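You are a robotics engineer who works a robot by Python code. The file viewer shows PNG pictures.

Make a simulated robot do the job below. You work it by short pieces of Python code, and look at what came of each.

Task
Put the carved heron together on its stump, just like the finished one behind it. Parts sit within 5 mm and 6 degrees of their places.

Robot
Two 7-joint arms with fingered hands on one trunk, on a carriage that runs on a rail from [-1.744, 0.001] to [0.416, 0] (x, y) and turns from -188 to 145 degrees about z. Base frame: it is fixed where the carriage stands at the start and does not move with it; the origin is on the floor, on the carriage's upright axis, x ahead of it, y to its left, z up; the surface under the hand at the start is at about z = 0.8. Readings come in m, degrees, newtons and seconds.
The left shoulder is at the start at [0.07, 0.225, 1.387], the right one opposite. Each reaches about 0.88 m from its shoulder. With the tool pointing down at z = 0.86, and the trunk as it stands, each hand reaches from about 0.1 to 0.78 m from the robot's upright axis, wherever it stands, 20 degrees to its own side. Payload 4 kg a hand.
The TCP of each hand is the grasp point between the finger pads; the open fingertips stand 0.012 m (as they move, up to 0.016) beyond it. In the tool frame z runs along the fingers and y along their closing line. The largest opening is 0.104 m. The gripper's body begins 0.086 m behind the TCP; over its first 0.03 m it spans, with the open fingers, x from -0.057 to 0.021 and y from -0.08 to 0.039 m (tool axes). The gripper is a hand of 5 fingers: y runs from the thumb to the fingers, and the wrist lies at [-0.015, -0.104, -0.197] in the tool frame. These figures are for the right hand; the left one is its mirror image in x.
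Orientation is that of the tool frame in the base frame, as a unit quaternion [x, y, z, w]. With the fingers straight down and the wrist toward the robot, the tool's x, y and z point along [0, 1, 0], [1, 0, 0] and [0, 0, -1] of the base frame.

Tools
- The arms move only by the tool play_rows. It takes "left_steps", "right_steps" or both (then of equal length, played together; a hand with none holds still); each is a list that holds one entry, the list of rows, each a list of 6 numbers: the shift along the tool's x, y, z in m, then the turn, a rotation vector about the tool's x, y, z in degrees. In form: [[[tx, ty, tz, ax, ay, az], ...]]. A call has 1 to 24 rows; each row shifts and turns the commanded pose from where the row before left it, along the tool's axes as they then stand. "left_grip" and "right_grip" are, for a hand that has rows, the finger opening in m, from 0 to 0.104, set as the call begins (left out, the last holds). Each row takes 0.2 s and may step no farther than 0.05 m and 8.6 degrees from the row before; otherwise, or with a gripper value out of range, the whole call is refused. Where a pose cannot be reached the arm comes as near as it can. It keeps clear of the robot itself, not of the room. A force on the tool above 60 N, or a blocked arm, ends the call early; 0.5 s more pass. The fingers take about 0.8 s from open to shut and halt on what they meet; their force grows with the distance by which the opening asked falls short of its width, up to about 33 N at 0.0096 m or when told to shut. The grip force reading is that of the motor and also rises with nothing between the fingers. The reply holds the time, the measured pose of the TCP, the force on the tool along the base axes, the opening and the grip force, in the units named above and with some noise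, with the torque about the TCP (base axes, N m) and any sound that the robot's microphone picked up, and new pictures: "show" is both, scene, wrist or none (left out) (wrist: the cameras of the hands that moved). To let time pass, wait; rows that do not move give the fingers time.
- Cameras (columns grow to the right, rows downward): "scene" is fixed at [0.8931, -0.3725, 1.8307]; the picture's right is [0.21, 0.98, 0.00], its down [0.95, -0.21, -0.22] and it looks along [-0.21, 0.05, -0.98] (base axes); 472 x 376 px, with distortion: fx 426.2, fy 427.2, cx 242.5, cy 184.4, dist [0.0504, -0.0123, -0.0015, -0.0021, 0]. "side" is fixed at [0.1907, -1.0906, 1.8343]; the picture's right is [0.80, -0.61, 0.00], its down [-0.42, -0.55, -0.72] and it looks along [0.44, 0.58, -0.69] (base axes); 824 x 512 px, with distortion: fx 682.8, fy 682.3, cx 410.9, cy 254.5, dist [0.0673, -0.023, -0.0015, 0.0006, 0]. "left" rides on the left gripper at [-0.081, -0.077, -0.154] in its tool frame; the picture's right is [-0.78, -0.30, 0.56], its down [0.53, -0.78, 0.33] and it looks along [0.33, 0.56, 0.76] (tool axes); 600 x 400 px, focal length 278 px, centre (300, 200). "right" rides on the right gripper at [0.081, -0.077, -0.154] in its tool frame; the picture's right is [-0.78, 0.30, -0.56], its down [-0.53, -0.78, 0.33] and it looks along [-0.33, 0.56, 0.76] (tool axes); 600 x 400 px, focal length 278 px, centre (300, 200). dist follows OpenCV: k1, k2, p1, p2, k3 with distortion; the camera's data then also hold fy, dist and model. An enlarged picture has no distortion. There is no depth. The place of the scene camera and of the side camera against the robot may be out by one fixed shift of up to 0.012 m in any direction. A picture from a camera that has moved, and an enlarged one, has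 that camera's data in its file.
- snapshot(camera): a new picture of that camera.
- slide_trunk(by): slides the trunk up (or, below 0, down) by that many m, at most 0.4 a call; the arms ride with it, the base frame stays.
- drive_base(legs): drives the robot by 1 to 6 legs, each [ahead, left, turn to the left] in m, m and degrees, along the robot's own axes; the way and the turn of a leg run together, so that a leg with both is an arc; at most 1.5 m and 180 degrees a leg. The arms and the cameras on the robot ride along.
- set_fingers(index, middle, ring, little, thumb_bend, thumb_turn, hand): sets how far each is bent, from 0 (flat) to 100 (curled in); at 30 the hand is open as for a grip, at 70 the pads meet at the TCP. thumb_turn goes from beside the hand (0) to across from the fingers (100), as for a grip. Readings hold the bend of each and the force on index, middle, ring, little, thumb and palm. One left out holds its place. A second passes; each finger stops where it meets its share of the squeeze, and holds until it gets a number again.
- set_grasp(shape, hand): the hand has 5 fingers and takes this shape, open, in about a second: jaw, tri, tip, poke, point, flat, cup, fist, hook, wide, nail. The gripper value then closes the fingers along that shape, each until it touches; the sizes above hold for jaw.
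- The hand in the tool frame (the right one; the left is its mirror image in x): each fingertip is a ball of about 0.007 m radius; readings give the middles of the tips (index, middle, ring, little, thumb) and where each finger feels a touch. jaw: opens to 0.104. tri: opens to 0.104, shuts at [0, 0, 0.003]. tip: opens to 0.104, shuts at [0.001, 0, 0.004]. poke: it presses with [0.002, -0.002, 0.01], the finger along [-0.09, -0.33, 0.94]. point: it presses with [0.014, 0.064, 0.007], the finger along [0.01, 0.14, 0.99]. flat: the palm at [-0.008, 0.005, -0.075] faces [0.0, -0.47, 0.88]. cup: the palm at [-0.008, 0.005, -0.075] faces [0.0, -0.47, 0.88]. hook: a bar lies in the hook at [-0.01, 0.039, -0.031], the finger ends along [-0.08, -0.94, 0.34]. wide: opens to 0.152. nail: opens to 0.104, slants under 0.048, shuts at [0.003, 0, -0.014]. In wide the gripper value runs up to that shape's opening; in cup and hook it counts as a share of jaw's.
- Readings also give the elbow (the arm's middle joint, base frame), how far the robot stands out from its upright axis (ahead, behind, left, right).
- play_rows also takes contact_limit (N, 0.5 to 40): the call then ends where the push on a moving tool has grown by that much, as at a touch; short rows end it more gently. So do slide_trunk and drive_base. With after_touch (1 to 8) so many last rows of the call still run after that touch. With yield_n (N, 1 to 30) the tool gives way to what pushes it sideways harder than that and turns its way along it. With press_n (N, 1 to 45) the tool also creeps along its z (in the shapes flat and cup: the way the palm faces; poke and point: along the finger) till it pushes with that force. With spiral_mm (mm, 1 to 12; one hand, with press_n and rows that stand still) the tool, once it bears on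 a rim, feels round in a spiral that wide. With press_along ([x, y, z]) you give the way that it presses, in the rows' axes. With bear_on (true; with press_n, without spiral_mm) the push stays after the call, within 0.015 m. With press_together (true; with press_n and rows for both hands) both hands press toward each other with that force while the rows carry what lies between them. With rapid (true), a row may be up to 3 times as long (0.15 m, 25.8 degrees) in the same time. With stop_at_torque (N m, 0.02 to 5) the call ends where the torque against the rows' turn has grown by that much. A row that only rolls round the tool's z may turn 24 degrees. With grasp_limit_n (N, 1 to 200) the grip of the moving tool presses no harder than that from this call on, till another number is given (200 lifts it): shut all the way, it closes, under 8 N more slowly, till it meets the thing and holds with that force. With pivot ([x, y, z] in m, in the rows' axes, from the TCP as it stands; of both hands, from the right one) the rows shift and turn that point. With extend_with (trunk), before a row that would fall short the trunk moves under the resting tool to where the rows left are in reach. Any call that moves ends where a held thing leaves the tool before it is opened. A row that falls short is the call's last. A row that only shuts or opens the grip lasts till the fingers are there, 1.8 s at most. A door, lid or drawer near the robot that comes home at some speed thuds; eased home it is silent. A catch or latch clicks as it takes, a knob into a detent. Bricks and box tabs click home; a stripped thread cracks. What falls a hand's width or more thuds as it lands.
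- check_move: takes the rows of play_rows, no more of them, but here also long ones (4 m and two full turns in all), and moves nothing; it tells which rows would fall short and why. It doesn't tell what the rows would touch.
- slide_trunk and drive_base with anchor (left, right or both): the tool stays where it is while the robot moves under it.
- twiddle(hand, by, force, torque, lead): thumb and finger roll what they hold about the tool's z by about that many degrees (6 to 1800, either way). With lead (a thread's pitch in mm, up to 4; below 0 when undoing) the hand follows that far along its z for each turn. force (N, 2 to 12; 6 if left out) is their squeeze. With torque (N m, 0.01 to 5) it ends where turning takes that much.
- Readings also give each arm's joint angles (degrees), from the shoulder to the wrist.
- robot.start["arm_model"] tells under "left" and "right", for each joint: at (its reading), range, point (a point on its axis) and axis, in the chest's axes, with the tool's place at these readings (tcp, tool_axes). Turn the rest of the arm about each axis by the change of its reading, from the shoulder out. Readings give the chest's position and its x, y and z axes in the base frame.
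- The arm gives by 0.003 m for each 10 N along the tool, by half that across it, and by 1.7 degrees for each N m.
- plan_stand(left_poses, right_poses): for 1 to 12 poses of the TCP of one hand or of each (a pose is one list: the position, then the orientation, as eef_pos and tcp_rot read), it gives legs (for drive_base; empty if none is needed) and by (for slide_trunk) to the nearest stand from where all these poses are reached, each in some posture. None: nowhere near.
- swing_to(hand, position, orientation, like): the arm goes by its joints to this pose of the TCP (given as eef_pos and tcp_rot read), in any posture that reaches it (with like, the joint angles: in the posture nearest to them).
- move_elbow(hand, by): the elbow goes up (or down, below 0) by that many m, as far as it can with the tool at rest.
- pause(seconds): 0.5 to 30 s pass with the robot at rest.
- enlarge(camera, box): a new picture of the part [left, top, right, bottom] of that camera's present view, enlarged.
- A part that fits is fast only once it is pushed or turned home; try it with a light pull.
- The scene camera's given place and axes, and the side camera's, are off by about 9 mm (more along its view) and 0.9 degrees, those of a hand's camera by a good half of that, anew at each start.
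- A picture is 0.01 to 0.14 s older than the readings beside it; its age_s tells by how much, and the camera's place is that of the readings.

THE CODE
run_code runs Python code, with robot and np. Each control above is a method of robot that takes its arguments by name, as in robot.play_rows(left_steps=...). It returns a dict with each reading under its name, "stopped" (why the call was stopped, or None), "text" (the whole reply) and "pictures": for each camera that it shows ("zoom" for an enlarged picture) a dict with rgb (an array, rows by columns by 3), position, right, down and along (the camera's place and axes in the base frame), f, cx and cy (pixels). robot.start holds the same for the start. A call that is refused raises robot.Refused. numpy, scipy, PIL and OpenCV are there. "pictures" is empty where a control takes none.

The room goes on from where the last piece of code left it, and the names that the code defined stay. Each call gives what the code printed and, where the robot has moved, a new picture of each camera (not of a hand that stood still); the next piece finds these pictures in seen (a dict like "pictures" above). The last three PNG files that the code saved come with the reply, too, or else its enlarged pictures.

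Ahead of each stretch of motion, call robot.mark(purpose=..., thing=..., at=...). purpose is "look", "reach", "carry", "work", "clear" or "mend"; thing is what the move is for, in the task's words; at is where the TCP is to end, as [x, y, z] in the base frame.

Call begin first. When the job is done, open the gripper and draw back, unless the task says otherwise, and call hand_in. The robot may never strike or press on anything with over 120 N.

Request:
begin()

```text
The code runs in /workdir/runs/start0.
time: 0.0
left_eef_pos: [0.6146, -0.0182, 1.1533]
left_tcp_rot: [0.707, 0.707, -0.001, 0.0]
left_wrist_force: [0.7, 0.9, 0.2]
left_torque: [0.0, -0.03, -0.01]
left_finger_gap: 0.1037
left_finger_force: 0.1
left_shape: jaw
left_bend: [30.0, 30.0, 30.0, 30.0, 30.0, 97.0]
left_finger forces: [0.1, 0.0, 0.1, 0.0, 0.1, 0.0]
left_fingertips: [[-0.0056, 0.0581, 0.0038], [0.0109, 0.0592, 0.004], [0.0282, 0.0597, -0.0002], [0.0423, 0.0573, -0.0187], [0.0005, -0.059, 0.0022]]
left_joint angles: [70.1, 13.1, -70.1, 89.6, 35.4, -90.1, 66.1]
left_elbow: [0.3866, 0.2814, 1.2814]
right_eef_pos: [0.3588, -0.4116, 1.0807]
right_tcp_rot: [0.707, 0.707, 0.0, 0.0]
right_wrist_force: [-0.1, 0.4, 0.1]
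right_torque: [0.02, 0.02, -0.01]
right_finger_gap: 0.1036
right_finger_force: 0.0
right_shape: jaw
right_bend: [30.0, 30.0, 30.0, 30.0, 30.0, 97.0]
right_finger forces: [0.0, 0.0, 0.0, 0.1, 0.0, 0.1]
right_fingertips: [[0.0049, 0.0582, 0.0023], [-0.0109, 0.0592, 0.0044], [-0.0276, 0.0589, 0.0007], [-0.0433, 0.0566, -0.0187], [0.0002, -0.0588, 0.0015]]
right_joint angles: [-27.1, 37.1, 35.8, 134.2, 48.7, -80.2, 4.9]
right_elbow: [-0.0382, -0.439, 1.1434]
trunk travel left (down, up): [-0.882, 0.058]
robot x, y, heading: [0.0006, 0.0034, -0.1]
stands out: [0.69, 1.964, 0.354, 0.516]
chest position: [-0.0012, -0.0001, 1.3871]
chest axes: [[1.0, 0.0, 0.0], [0.0, 1.0, 0.0], [0.0, 0.0, 1.0]]
at 0 s; pictures: scene, right, left, side
```

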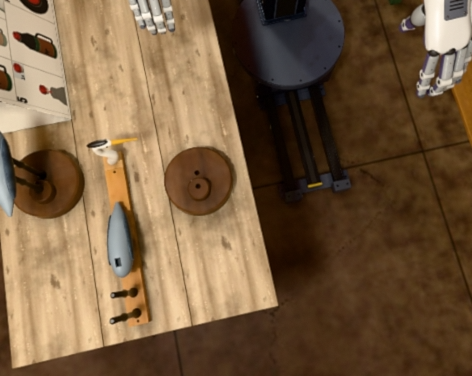

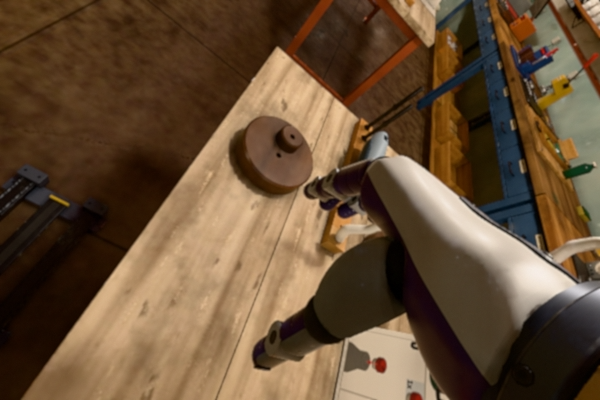

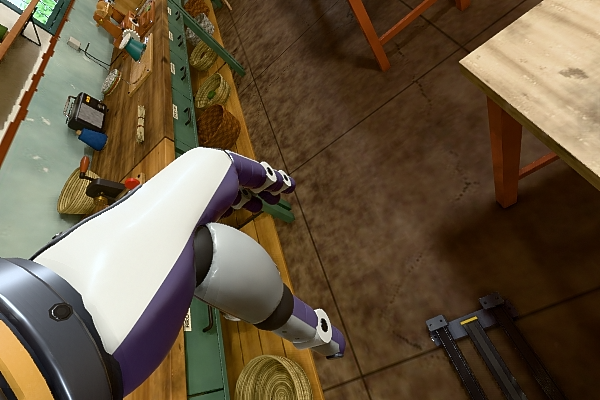

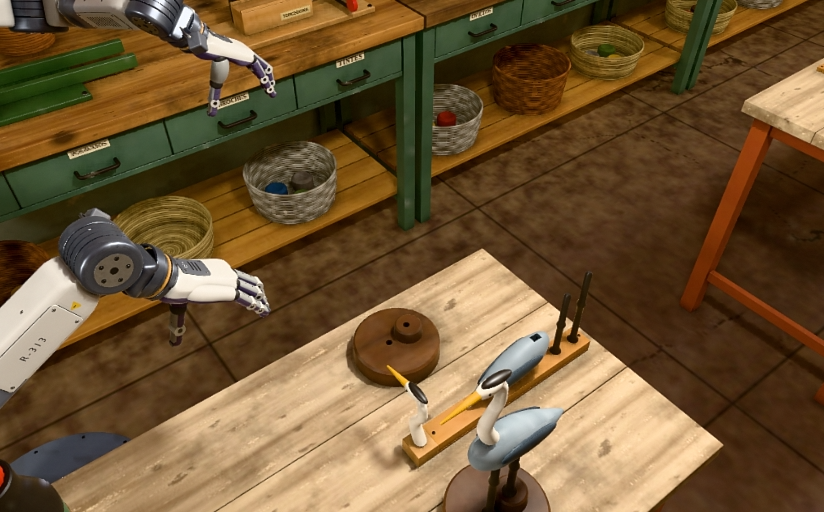

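```python
from PIL import Image
import json
print(robot.start.keys())
for k,v in robot.start['pictures'].items():
    print(k,{a:b for a,b in v.items() if a!='rgb'}, v['rgb'].shape)
print(robot.start['arm_model'])
z1=robot.enlarge(camera='side',box=[330,250,630,512])
z2=robot.enlarge(camera='scene',box=[0,110,250,340])
z3=robot.enlarge(camera='scene',box=[0,0,160,140])
print(z1['text'])
print({a:b for a,b in z1['pictures']['zoom'].items() if a!='rgb'}, z1['pictures']['zoom']['rgb'].shape)
```

```text
dict_keys(['stopped', 'text', 'time', 'left_eef_pos', 'left_tcp_rot', 'left_wrist_force', 'left_torque', 'left_finger_gap', 'left_finger_force', 'left_shape', 'left_bend', 'left_finger forces', 'left_fingertips', 'left_joint angles', 'left_elbow', 'right_eef_pos', 'right_tcp_rot', 'right_wrist_force', 'right_torque', 'right_finger_gap', 'right_finger_force', 'right_shape', 'right_bend', 'right_finger forces', 'right_fingertips', 'right_joint angles', 'right_elbow', 'trunk travel left (down, up)', 'robot x, y, heading', 'stands out', 'chest position', 'chest axes', 'pictures', 'arm_model'])
scene {'position': array([ 0.8931, -0.3725,  1.8307]), 'right': array([0.2125, 0.9772, 0.    ]), 'down': array([ 0.9537, -0.2074, -0.2179]), 'along': array([-0.2129,  0.0463, -0.976 ]), 'f': 426.2, 'cx': 242.5, 'cy': 184.4, 'fy': 427.2, 'dist': array([ 0.0504, -0.0123, -0.0015, -0.0021,  0.    ]), 'model': 'radial', 'age_s': 0.03} (376, 472, 3)
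right {'position': array([ 0.2819, -0.33  ,  1.2368]), 'right': array([ 0.2967, -0.7758,  0.5568]), 'down': array([-0.7766, -0.5353, -0.3321]), 'along': array([ 0.5556, -0.3339, -0.7614]), 'f': 277.9, 'cx': 300.0, 'cy': 200.0, 'age_s': 0.048} (400, 600, 3)
left {'position': array([ 0.5366, -0.1013,  1.307 ]), 'right': array([-0.2971, -0.7746, -0.5583]), 'down': array([-0.7762,  0.5365, -0.3312]), 'along': array([ 0.5562,  0.3349, -0.7606]), 'f': 277.9, 'cx': 300.0, 'cy': 200.0, 'age_s': 0.031} (400, 600, 3)
side {'position': array([ 0.1907, -1.0906,  1.8343]), 'right': array([ 0.7957, -0.6057,  0.    ]), 'down': array([-0.4182, -0.5494, -0.7234]), 'along': array([ 0.4382,  0.5756, -0.6904]), 'f': 682.8, 'cx': 410.9, 'cy': 254.5, 'fy': 682.3, 'dist': array([ 0.0673, -0.023 , -0.0015,  0.0006,  0.    ]), 'model': 'radial', 'age_s': 0.027} (512, 824, 3)
{'left': {'at': [70.08, 13.12, -70.11, 89.58, 35.35, -90.09, 66.11], 'range': [[-66.0, 170.0], [-23.0, 147.0], [-147.0, 147.0], [2.0, 144.0], [-164.0, 164.0], [-115.0, 115.0], [-172.0, 172.0]], 'point': [[0.07, 0.155, 0.0], [0.07, 0.225, 0.0], [0.1634, 0.2481, -0.0338], [0.3876, 0.2838, -0.1079], [0.439, 0.1949, -0.0895], [0.5093, -0.004, -0.0362], [0.5423, -0.004, -0.0802]], 'axis': [[0.0, -1.0, 0.0], [0.3407, 0.0, 0.9402], [-0.9157, -0.2269, 0.3318], [-0.2478, -0.3313, -0.9104], [-0.3231, 0.9142, -0.2447], [-0.7306, -0.4053, -0.5495], [-0.601, -0.0003, 0.7992]], 'slides': [False, False, False, False, False, False, False], 'tcp': [0.6135, -0.019, -0.2336], 'tool_axes': [[-0.0004, 1.0, 0.0], [1.0, 0.0004, -0.001], [-0.001, 0.0, -1.0]]}, 'right': {'at': [-27.12, 37.05, 35.82, 134.16, 48.67, -80.2, 4.92], 'range': [[-66.0, 170.0], [-23.0, 147.0], [-147.0, 147.0], [2.0, 144.0], [-164.0, 164.0], [-115.0, 115.0], [-172.0, 172.0]],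 'point': [[0.07, -0.155, 0.0], [0.07, -0.225, 0.0], [0.0329, -0.2865, -0.0725], [-0.0361, -0.4392, -0.2426], [0.0618, -0.4457, -0.207], [0.2547, -0.4273, -0.108], [0.2878, -0.4273, -0.152]], 'axis': [[0.0, -1.0, 0.0], [-0.8901, 0.0, 0.4558], [-0.3638, -0.6025, -0.7104], [-0.2983, -0.6471, 0.7016], [0.8865, 0.0846, 0.4549], [0.0687, -0.9963, 0.0515], [0.6018, 0.0002, -0.7986]], 'slides': [False, False, False, False, False, False, False], 'tcp': [0.3591, -0.4122, -0.3053], 'tool_axes': [[-0.0002, 1.0, 0.0001], [1.0, 0.0002, 0.0], [0.0, 0.0001, -1.0]]}}
1.96 times; it has an f, cx and cy of its own
{'position': array([ 0.1907, -1.0906,  1.8343]), 'right': array([ 0.7957, -0.6057,  0.    ]), 'down': array([-0.4182, -0.5494, -0.7234]), 'along': array([ 0.4382,  0.5756, -0.6904]), 'f': 1341.2, 'cx': 277.7, 'cy': 8.8, 'age_s': 0.027} (511, 824, 3)
at 0 s; pictures: 002_zoom.png, 003_zoom.png, 004_zoom.png
```

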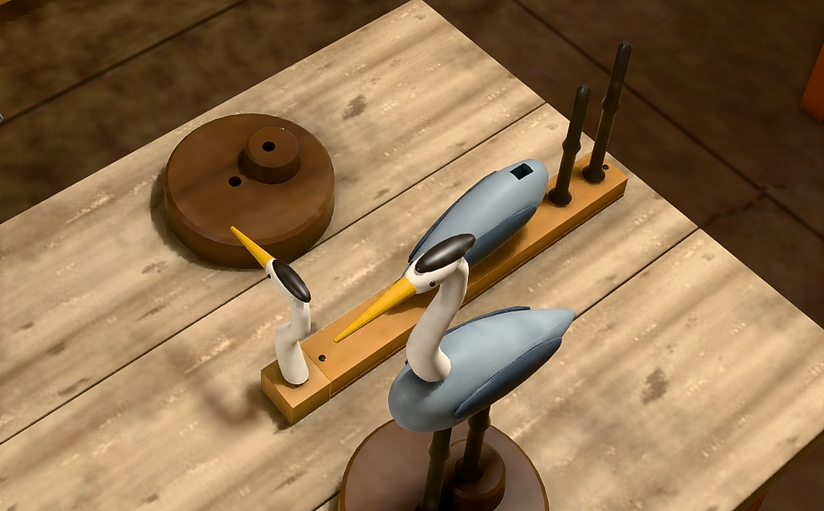

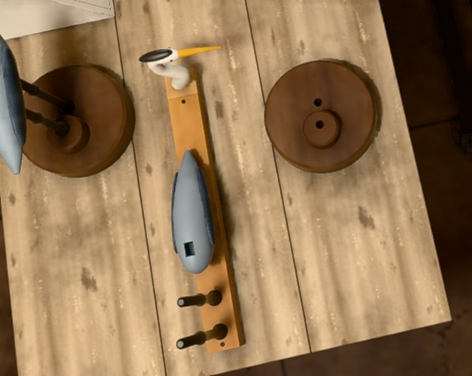

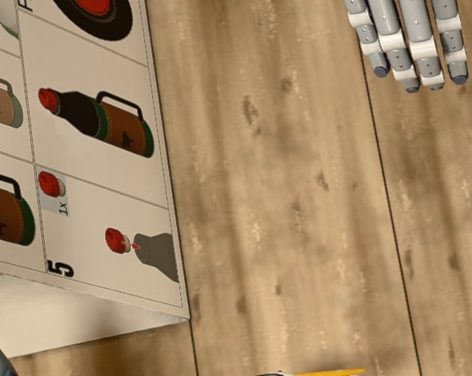

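```python
import cv2, os
Z={}
def zoom(cam,box,name):
    r=robot.enlarge(camera=cam,box=box)
    p=r['pictures']['zoom']; Z[name]=p
    Image.fromarray(p['rgb']).save(name+'.png')
    print(name,p['f'],p['cx'],p['cy'],p['rgb'].shape)
    return p
zoom('side',[500,262,638,368],'s_legs')
zoom('side',[335,295,472,395],'s_stump')
zoom('side',[375,355,530,470],'s_neck')
```

```text
s_legs 3297.7 -347.0 -36.4 (511, 824, 3)
s_stump 3495.1 449.7 -207.6 (511, 824, 3)
s_neck 3053.0 226.7 -448.7 (511, 824, 3)
at 0 s; pictures: s_legs.png, s_stump.png, s_neck.png
```

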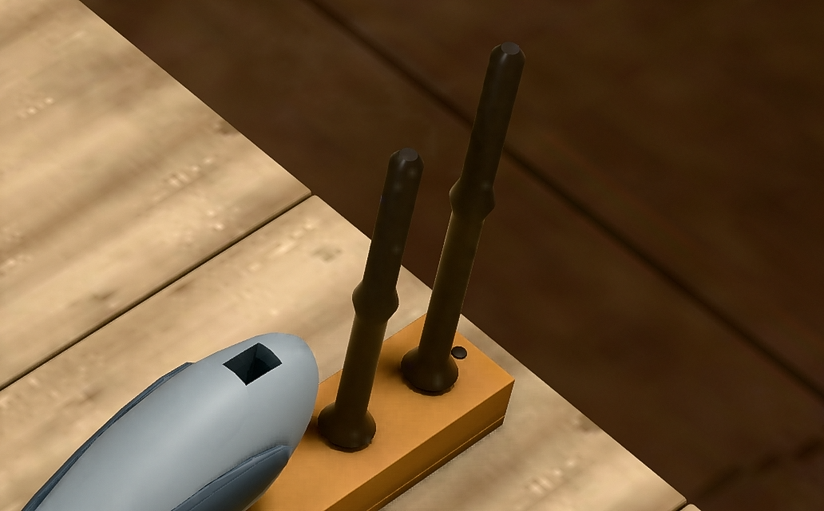

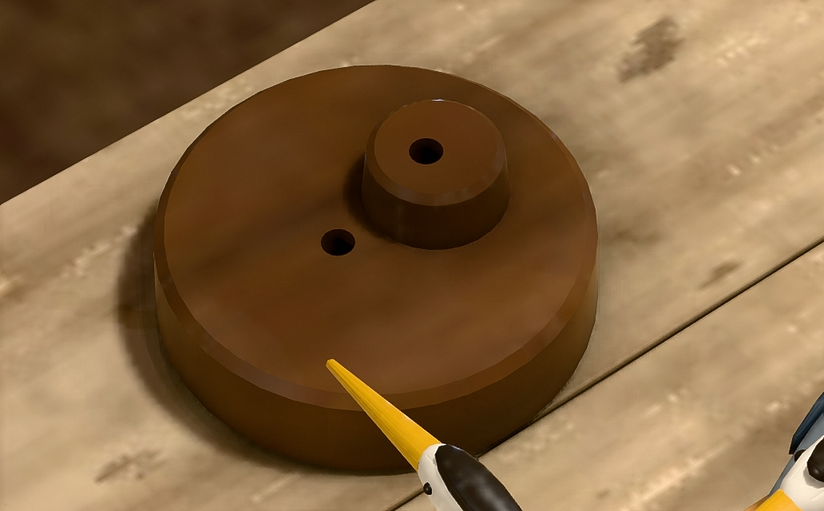

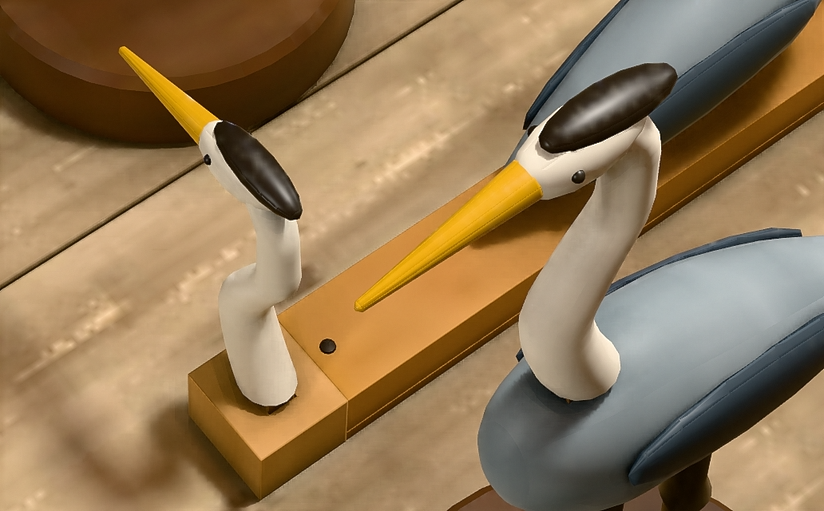

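```python
zoom('scene',[90,268,170,332],'t_legs')
zoom('scene',[155,143,245,220],'t_stump')
zoom('scene',[75,125,155,189],'t_neck')
```

```text
t_legs 2520.7 895.0 -489.5 (376, 472, 3)
t_stump 2089.1 443.4 202.3 (376, 472, 3)
t_neck 2520.7 984.0 348.6 (376, 472, 3)
at 0 s; pictures: t_legs.png, t_stump.png, t_neck.png
```

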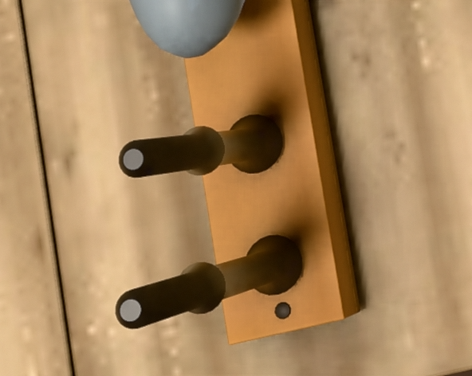

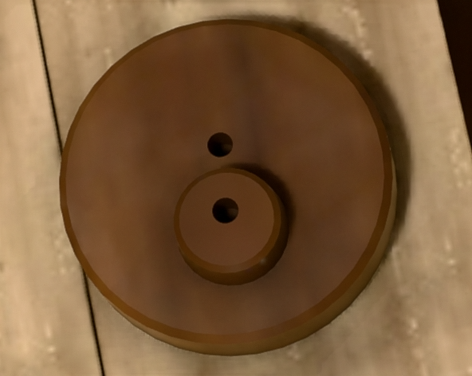

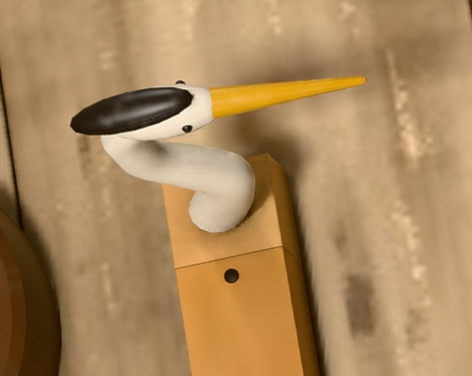

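```python
zoom('scene',[70,198,170,282],'t_body')
zoom('scene',[0,125,110,225],'t_model')
zoom('side',[420,360,600,512],'s_model')
```

```text
t_body 1921.6 783.5 -61.2 (376, 472, 3)
t_model 1618.3 906.3 223.1 (376, 472, 3)
s_model 2313.8 78.4 -355.9 (511, 824, 3)
at 0 s; pictures: t_body.png, t_model.png, s_model.png
```

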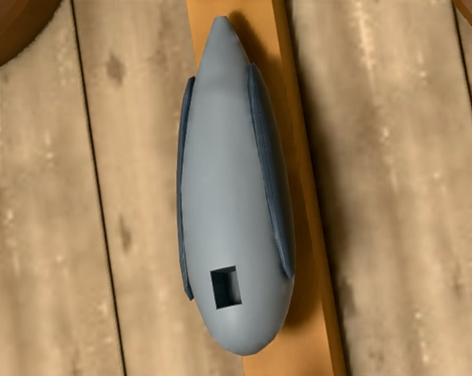

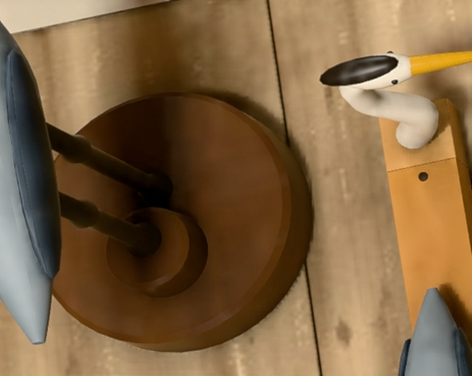

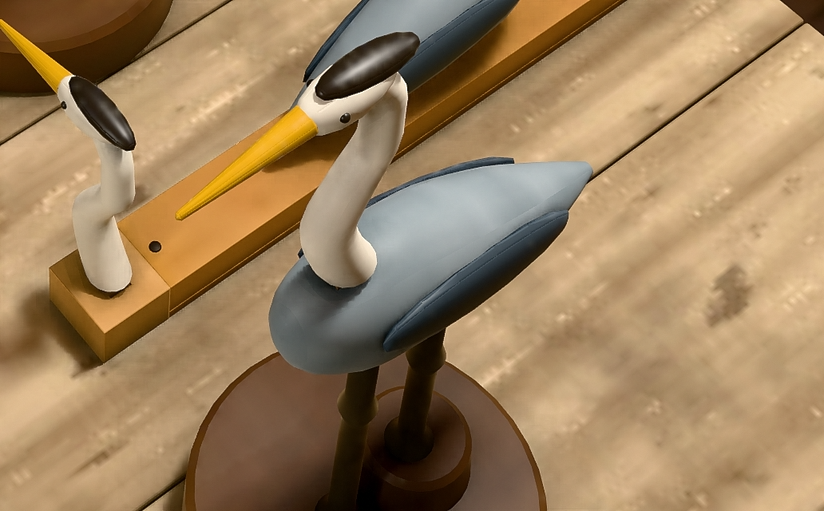

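```python
from scipy.spatial.transform import Rotation as Rot
from scipy.optimize import least_squares
np.set_printoptions(precision=4,suppress=True,linewidth=160)
def ray(p,u,v):
    x=(u-p['cx'])/p['f']; y=(v-p['cy'])/p.get('fy',p['f'])
    if 'dist' in p:
        K=np.array([[p['f'],0,p['cx']],[0,p['fy'],p['cy']],[0,0,1]])
        x,y=cv2.undistortPoints(np.array([[[u,v]]],float),K,p['dist'])[0,0]
    d=x*np.array(p['right'])+y*np.array(p['down'])+np.array(p['along'])
    return np.array(p['position'],float),d/np.linalg.norm(d)
def proj(p,X):
    d=np.asarray(X,float)-p['position']
    x=d@p['right']/(d@p['along']); y=d@p['down']/(d@p['along'])
    if 'dist' in p:
        k1,k2,p1,p2,k3=p['dist']; r2=x*x+y*y; s=1+k1*r2+k2*r2*r2+k3*r2**3
        x,y=x*s+2*p1*x*y+p2*(r2+2*x*x), y*s+p1*(r2+2*y*y)+2*p2*x*y
    return np.array([p['f']*x+p['cx'],p.get('fy',p['f'])*y+p['cy']]).T
def tri(*rs):
    A=np.zeros((3,3));b=np.zeros(3)
    for o,d in rs:
        M=np.eye(3)-np.outer(d,d);A+=M;b+=M@o
    X=np.linalg.solve(A,b)
    return X,[round(float(np.linalg.norm(np.cross(X-o,d)))*1000,1) for o,d in rs]
def onz(p,u,v,z):
    o,d=ray(p,u,v); return o+d*(z-o[2])/d[2]
F={
'hole_lo':[('s_stump',338,242),('t_stump',220,144.5)],
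'hole_hi':[('s_stump',426,151),('t_stump',225.3,210.3)],
'short_top':[('s_legs',408,155),('t_legs',133,159)],
'long_top':[('s_legs',510,48),('t_legs',130,310)],
'screw1':[('s_legs',459,352),('t_legs',283,310)],
'screw2':[('s_neck',327.5,346),('t_neck',232,276)],
'beak':[('s_neck',122,49),('t_neck',366,80)],
'rack_c1':[('s_legs',515,379),('t_legs',230,344)],
'cap_back':[('s_neck',298,217),('t_neck',71,126)],
'eyeL':[('s_neck',207,159),('t_neck',180,82)],
'sock_a':[('s_legs',259,343),('t_body',241,304)],
'sock_b':[('s_legs',282,363),('t_body',216,309)],
'sock_c':[('s_legs',246,385),('t_body',210,270)],
'sock_d':[('s_legs',223,364),('t_body',235,265)],
'rack_seam':[('s_neck',347,401),('t_neck',175,268)],
'm_tail':[('s_model',590,168),('t_model',38,342)],
'short_knee':[('s_legs',375,299),('t_legs',201,151)],
'long_knee':[('s_legs',472,199),('t_legs',201,287)],
'short_foot':[('s_legs',347,425),('t_legs',255,143)],
'long_foot':[('s_legs',429.5,369),('t_legs',274,265)],
}
for k,v in F.items():
    print(k,*tri(*[ray(Z[n],u,w) for n,u,w in v]))
```

```text
hole_lo [ 0.6348 -0.4301  0.8555] [6.9, 6.9]
hole_hi [ 0.6729 -0.4322  0.8802] [6.8, 6.8]
short_top [ 0.871  -0.6221  0.9929] [5.4, 5.4]
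long_top [ 0.9163 -0.6223  1.018 ] [5.3, 5.3]
screw1 [ 0.9338 -0.621   0.8391] [6.6, 6.6]
screw2 [ 0.5879 -0.6205  0.8425] [6.0, 6.0]
beak [ 0.5602 -0.534   0.954 ] [5.9, 5.9]
rack_c1 [ 0.9417 -0.6428  0.8379] [6.7, 6.7]
cap_back [ 0.5601 -0.6365  0.9694] [5.1, 5.1]
eyeL [ 0.551  -0.5972  0.9661] [5.6, 5.6]
sock_a [ 0.8157 -0.616   0.9261] [5.9, 5.9]
sock_b [ 0.8155 -0.6276  0.9263] [5.9, 5.9]
sock_c [ 0.7975 -0.6274  0.9274] [6.0, 6.0]
sock_d [ 0.7977 -0.6157  0.9275] [6.0, 6.0]
rack_seam [ 0.5795 -0.6426  0.8422] [5.9, 5.9]
m_tail [ 0.6852 -0.7826  1.0142] [5.3, 5.3]
short_knee [ 0.8714 -0.6213  0.9153] [5.9, 5.9]
long_knee [ 0.9163 -0.6218  0.9396] [5.9, 5.9]
short_foot [ 0.8713 -0.621   0.8419] [6.7, 6.7]
long_foot [ 0.9168 -0.621   0.8414] [6.5, 6.5]
at 0 s; pictures: none, as the robot has not moved
```

```python
def pose(r,h='right'):
    return np.array(r[h+'_eef_pos'],float),Rot.from_quat(r[h+'_tcp_rot']).as_matrix()
S0=robot.start
P0=S0['pictures']
for h in ['right','left']:
    p,R=pose(S0,h)
    T=np.array(S0[h+'_fingertips'])@R.T+p
    print(h,T)
    for c in ['scene','side']: print(c,proj(P0[c],T).round(1).tolist())
zoom('side',[155,265,292,350],'s_rh')
zoom('side',[175,40,312,125],'s_lh')
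zoom('scene',[112,0,192,64],'t_rh')
```

```text
right [[ 0.417  -0.4067  1.0784]
 [ 0.418  -0.4225  1.0763]
 [ 0.4177 -0.4392  1.08  ]
 [ 0.4154 -0.4549  1.0994]
 [ 0.3    -0.4114  1.0792]]
scene [[173.0, 38.1], [165.2, 40.7], [156.3, 41.1], [145.8, 35.9], [159.7, -14.6]]
side [[252.8, 306.0], [258.8, 313.0], [263.7, 318.3], [265.6, 316.7], [178.5, 345.6]]
left [[ 0.6727 -0.0238  1.1494]
 [ 0.6738 -0.0073  1.1492]
 [ 0.6743  0.01    1.1534]
 [ 0.6719  0.0241  1.1719]
 [ 0.5556 -0.0177  1.1512]]
scene [[415.8, 104.9], [425.4, 103.6], [436.5, 100.7], [449.5, 93.0], [399.9, 42.1]]
side [[271.9, 99.8], [268.2, 96.1], [263.6, 90.2], [257.4, 78.8], [212.8, 117.9]]
s_rh 4110.3 1532.8 -63.3 (511, 824, 3)
s_lh 4126.0 1414.4 1285.5 (511, 824, 3)
t_rh 2537.6 768.2 1083.1 (376, 472, 3)
at 0 s; pictures: s_rh.png, s_lh.png, t_rh.png
```

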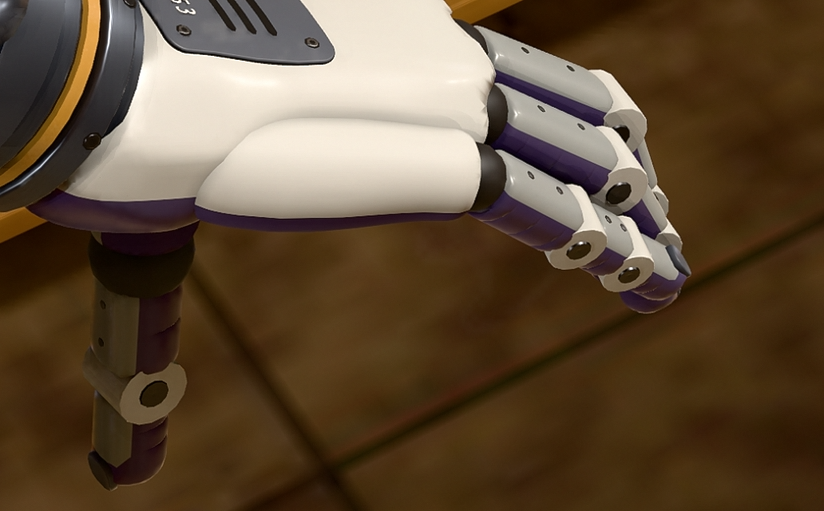

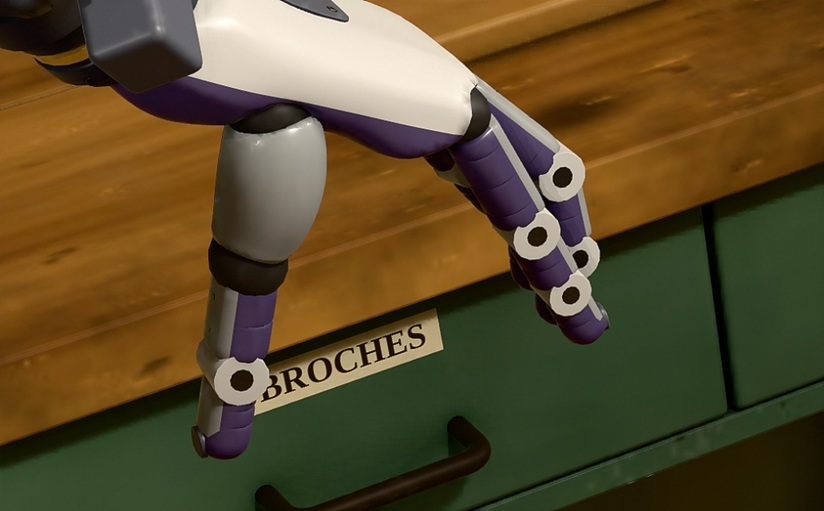

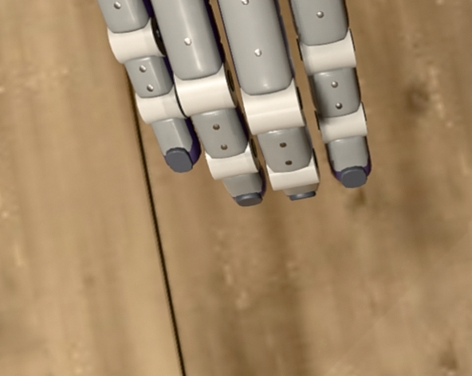

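```python
zoom('scene',[392,40,472,104],'t_lh')
zoom('right',[220,100,380,206],'r0_stump')
zoom('right',[310,70,470,176],'r0_legs')
```

```text
t_lh 2527.1 -875.9 844.4 (376, 472, 3)
r0_stump 1042.2 300.0 376.2 (400, 600, 3)
r0_legs 1042.2 -37.5 488.8 (400, 600, 3)
at 0 s; pictures: t_lh.png, r0_stump.png, r0_legs.png
```

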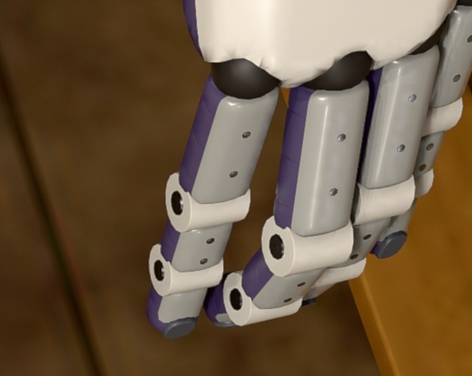

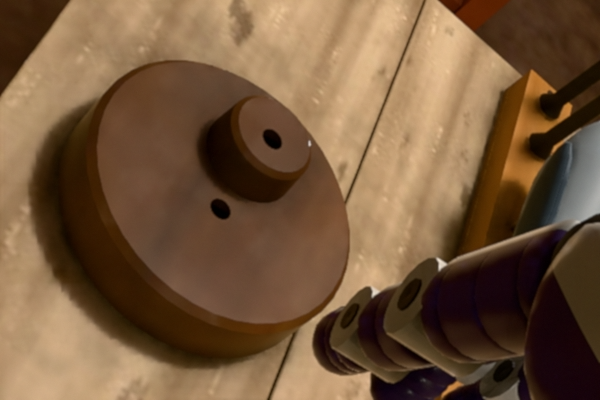

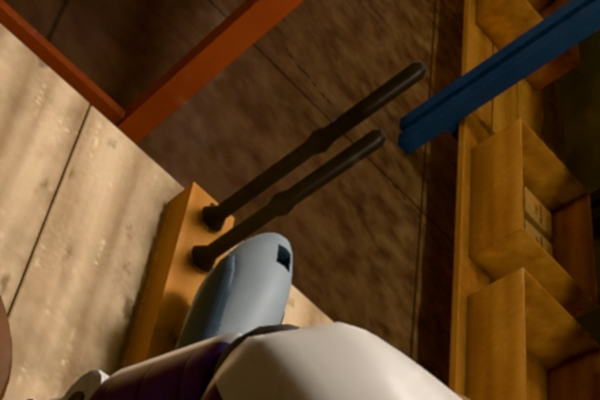

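```python
def zoomq(cam,box,name):
    r=robot.enlarge(camera=cam,box=box)
    p=r['pictures']['zoom']; Z[name]=p
    return p
def sheet(names,fn,cols=2):
    ims=[Z[n]['rgb'] for n in names]
    H=max(i.shape[0] for i in ims);W=max(i.shape[1] for i in ims)
    rows=(len(ims)+cols-1)//cols
    out=np.zeros((H*rows,W*cols,3),np.uint8)
    for k,i in enumerate(ims):
        out[(k//cols)*H:(k//cols)*H+i.shape[0],(k%cols)*W:(k%cols)*W+i.shape[1]]=i
    Image.fromarray(out).save(fn); print(fn,H,W)
zoomq('scene',[215,270,295,334],'t_c1'); zoomq('scene',[0,312,80,376],'t_c2')
zoomq('side',[440,220,577,305],'s_c1'); zoomq('side',[610,385,747,470],'s_c2')
zoomq('right',[250,20,370,100],'r0_c1'); zoomq('left',[420,20,540,100],'l0_c1')
sheet(['t_c1','t_c2'],'a.png'); sheet(['s_c1','s_c2'],'b.png',1); sheet(['r0_c1','l0_c1'],'c.png')
```

```text
a.png 376 472
b.png 511 824
c.png 400 600
at 0 s; pictures: a.png, b.png, c.png
```

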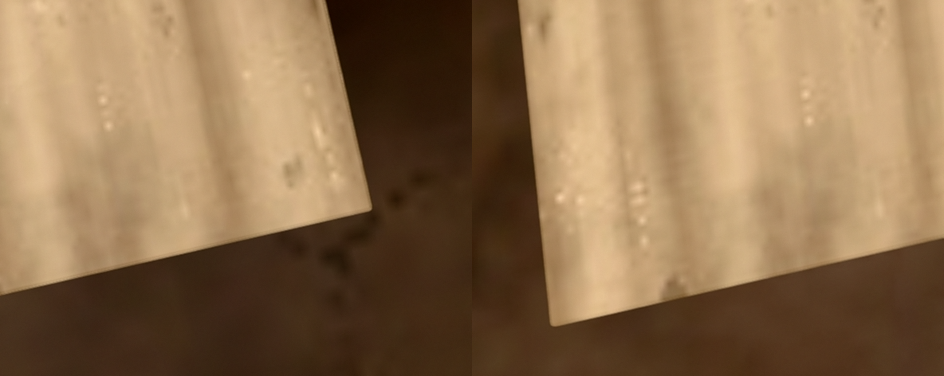

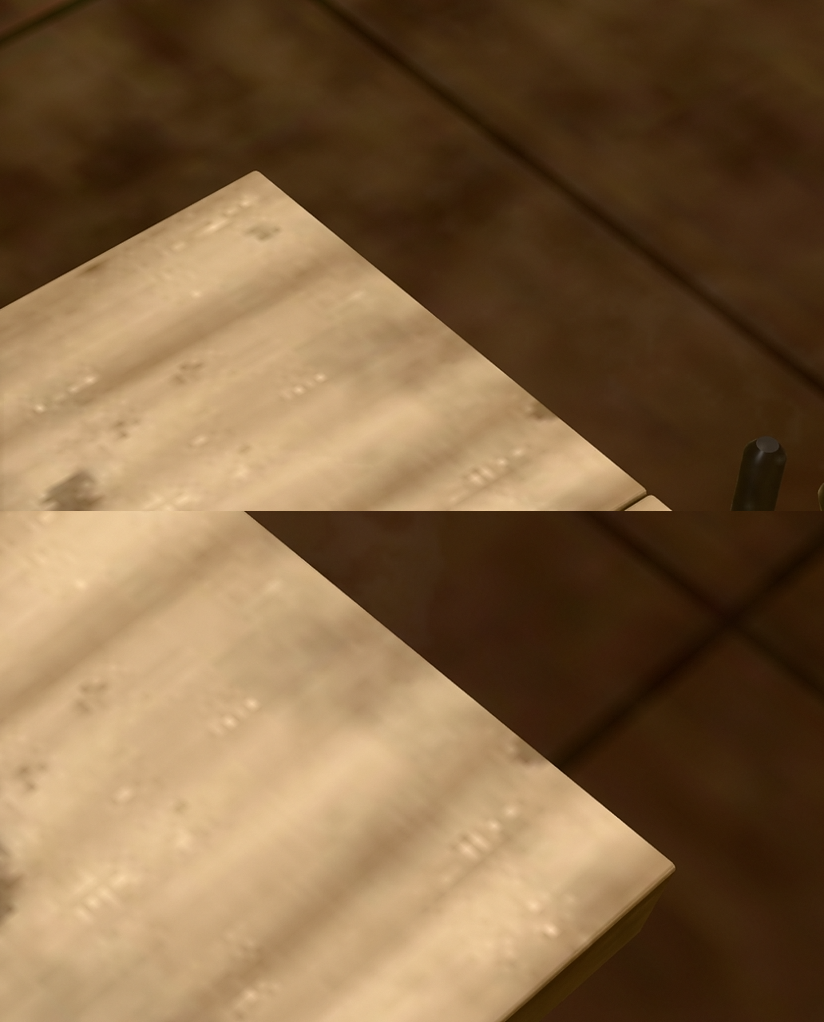

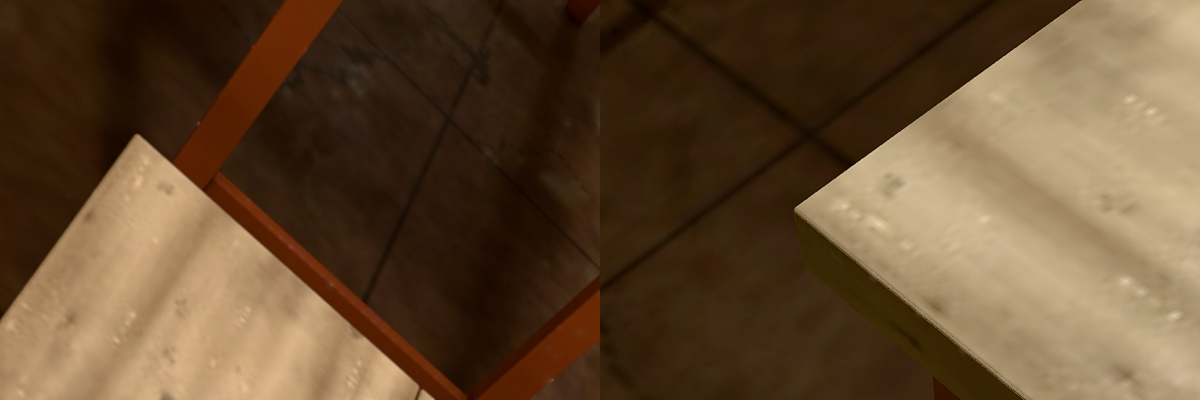

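```python
CAM={'s':'side','t':'scene','r':'right','l':'left'}
def camof(n): return CAM[n[0]]
def corr(p,c):
    A=np.array([p['right'],p['down'],p['along']],float).T
    U,_,Vt=np.linalg.svd(A);A=U@Vt
    q=dict(p); q['position']=np.array(p['position'])+A@c[:3]
    B=A@Rot.from_rotvec(c[3:6]).as_matrix()
    q['right'],q['down'],q['along']=B.T
    return q
F['c1']=[('t_c1',371,209),('s_c1',257,171),('r0_c1',137,134),('l0_c1',194,210)]
F['c2']=[('t_c2',80,326),('s_c2',675,866-511)]
F['hole_lo'].append(('r0_stump',220.5,209)); F['hole_hi'].append(('r0_stump',272,139))
F['short_top'].append(('r0_legs',381,136)); F['long_top'].append(('r0_legs',422,68))
F['short_knee'].append(('r0_legs',281,204)); F['long_knee'].append(('r0_legs',320,140))
def tips(r,h):
    p,R=pose(r,h); return np.array(r[h+'_fingertips'])@R.T+p
TR=tips(S0,'right');TL=tips(S0,'left')
KN=[('s_rh',133,457,TR[4],.0015),('s_lh',228,436,TL[4],.0015),('s_lh',583,322,TL[0],.0015),
    ('t_rh',351,165,TR[0],.0015),('t_rh',180,149,TR[3],.002),('t_lh',172,314,TL[0],.0015),('t_lh',389,238,TL[3],.002),
    ('r0_stump',344,342,TR[0],.0015)]
SIG={k:0.0005 for k in F}
for k in ['short_knee','long_knee','short_foot','long_foot','cap_back','m_tail','eyeL','c1','c2']: SIG[k]=0.001
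VERT=[('short_top','short_foot'),('long_top','long_foot')]
LEVEL=[('c1','c2'),('screw1','screw2'),('rack_c1','rack_seam')]
C={k:np.zeros(6) for k in 'strl'}
PICN={}
def bundle(verbose=True):
    global X,C,PICN
    keys=list(F); X0=[tri(*[ray(corr(Z[n],C[n[0]]),u,w) for n,u,w in F[k]])[0] for k in keys]
    groups=sorted({n.split('_')[0] for k in F for n,_,_ in F[k] if n[0] in 'rl'})
    x0=np.concatenate([np.concatenate([C[k] for k in 'strl']),np.zeros(6*len(groups)),np.ravel(X0)])
    def unpack(x):
        c={k:x[6*i:6*i+6] for i,k in enumerate('strl')}
        g={k:x[24+6*i:30+6*i] for i,k in enumerate(groups)}
        return c,g,dict(zip(keys,x[24+6*len(groups):].reshape(-1,3)))
    def res(x,lab=None):
        c,g,P=unpack(x); out=[]; cc={}
        def cam(n):
            if n not in cc: cc[n]=corr(Z[n],c[n[0]]+g.get(n.split('_')[0],0))
            return cc[n]
        def e(n,u,v,Xp):
            q=cam(n); return (proj(q,Xp)-[u,v])/q['f']*((Xp-q['position'])@q['along'])
        for k in keys:
            for n,u,v in F[k]:
                r=e(n,u,v,P[k]); out+=list(r/SIG.get(k,.0005))
                if lab is not None: lab.append((k,n,r*1000))
        for n,u,v,Xp,s in KN:
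            r=e(n,u,v,Xp); out+=list(r/s)
            if lab is not None: lab.append(('known',n,r*1000))
        for k in 'st': out+=list(c[k][:3]/.009)+list(c[k][3:]/np.radians(.6))
        for k in 'rl': out+=list(c[k][:3]/.003)+list(c[k][3:]/np.radians(.35))
        for k in groups: out+=list(g[k][:3]/.0005)+list(g[k][3:]/np.radians(.1))
        for a,b in VERT: out+=list((P[a]-P[b])[:2]/.001)
        for a,b in LEVEL: out.append((P[a]-P[b])[2]/.0005)
        return np.array(out)
    s=least_squares(res,x0,loss='soft_l1',x_scale=0.01)
    C,PICN,X=unpack(s.x)
    if verbose:
        lab=[];res(s.x,lab)
        for k in C: print(k,C[k][:3]*1000,np.degrees(C[k][3:]))
        for k in X: print(k,X[k])
        for l in lab:
            if np.linalg.norm(l[2])>0.9: print('  res',l)
    return s
def cz(n): return corr(Z[n],C[n[0]]+PICN.get(n.split('_')[0],0))
s=bundle()
```

```text
s [ 1.6699 10.0823 13.0854] [ 0.1124 -0.2248 -0.0462]
t [ 6.0037  8.8957 19.0091] [-0.2936 -0.5483  0.3272]
r [ 0.0226 -3.3196 -4.512 ] [0.2328 0.4365 0.0792]
l [-0.9413 -1.8146 -0.2747] [ 0.2932 -0.1029 -0.206 ]
hole_lo [ 0.6393 -0.4303  0.8406]
hole_hi [ 0.6773 -0.4323  0.8655]
short_top [ 0.8745 -0.621   0.9796]
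long_top [ 0.9196 -0.621   1.0051]
screw1 [ 0.9365 -0.6209  0.8285]
screw2 [ 0.5924 -0.6204  0.8285]
beak [ 0.5648 -0.5333  0.9381]
rack_c1 [ 0.9442 -0.6426  0.8278]
cap_back [ 0.5645 -0.6356  0.9541]
eyeL [ 0.5556 -0.5963  0.9504]
sock_a [ 0.8194 -0.6154  0.9133]
sock_b [ 0.8192 -0.6269  0.9135]
sock_c [ 0.8013 -0.6268  0.9144]
sock_d [ 0.8015 -0.6151  0.9145]
rack_seam [ 0.584  -0.6424  0.8279]
m_tail [ 0.6892 -0.7813  1.0002]
short_knee [ 0.8747 -0.6208  0.9033]
long_knee [ 0.9193 -0.6208  0.9291]
short_foot [ 0.8745 -0.6209  0.8305]
long_foot [ 0.9196 -0.621   0.8306]
c1 [ 0.9743 -0.3122  0.799 ]
c2 [ 0.9736 -0.9099  0.7989]
  res ('long_knee', 's_legs', array([ 0.0755, -1.1281]))
  res ('known', 's_rh', array([ 0.4111, -1.1008]))
  res ('known', 's_lh', array([-0.1808, -0.9127]))
  res ('known', 't_rh', array([1.6897, 0.8201]))
  res ('known', 't_lh', array([ 1.3066, -0.1948]))
  res ('known', 't_lh', array([-2.8443,  0.4869]))
at 0 s; pictures: none, as the robot has not moved
```

```python
def T2(*obs): return tri(*[ray(cz(n),u,v) for n,u,v in obs])
print('m short foot',T2(('s_model',409,441),('t_model',144,238)))
print('m short knee',T2(('s_model',426,357),('t_model',84,214)))
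print('m long knee',T2(('s_model',358,402),('t_model',77,149)))
print('m long foot',onz(cz('t_model'),156,189,0.843))
def ony(p,u,v,y):
    o,d=ray(p,u,v); return o+d*(y-o[1])/d[1]
for y in [-0.78,-0.785]:
    print('beak',ony(cz('s_model'),178,216,y),'cap back',ony(cz('s_model'),418,38,y),'neck base',ony(cz('s_model'),342,266,y))
print('rack body tail',ony(cz('t_body'),222,17,-0.621),'front',ony(cz('t_body'),244,355,-0.621))
zoom('side',[460,315,580,410],'s_body')
zoom('side',[440,440,577,512],'s_mfeet')
zoom('right',[300,180,440,273],'r0_neck')
```

```text
m short foot (array([ 0.6053, -0.7811,  0.8657]), [0.5, 0.5])
m short knee (array([ 0.6062, -0.781 ,  0.9365]), [0.2, 0.2])
m long knee (array([ 0.5689, -0.7797,  0.9388]), [0.3, 0.3])
m long foot [ 0.5687 -0.7797  0.843 ]
beak [ 0.4659 -0.78    1.174 ] cap back [ 0.5693 -0.78    1.1844] neck base [ 0.5474 -0.78    1.0637]
beak [ 0.4615 -0.785   1.1844] cap back [ 0.5633 -0.785   1.1946] neck base [ 0.5417 -0.785   1.0758]
rack body tail [ 0.6687 -0.621   0.8455] front [ 0.8416 -0.621   0.9013]
s_body 3679.7 -173.5 -325.2 (511, 824, 3)
s_mfeet 4139.0 -174.9 -1055.8 (511, 824, 3)
r0_neck 1191.1 0.0 86.4 (400, 600, 3)
at 0 s; pictures: s_body.png, s_mfeet.png, r0_neck.png
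```

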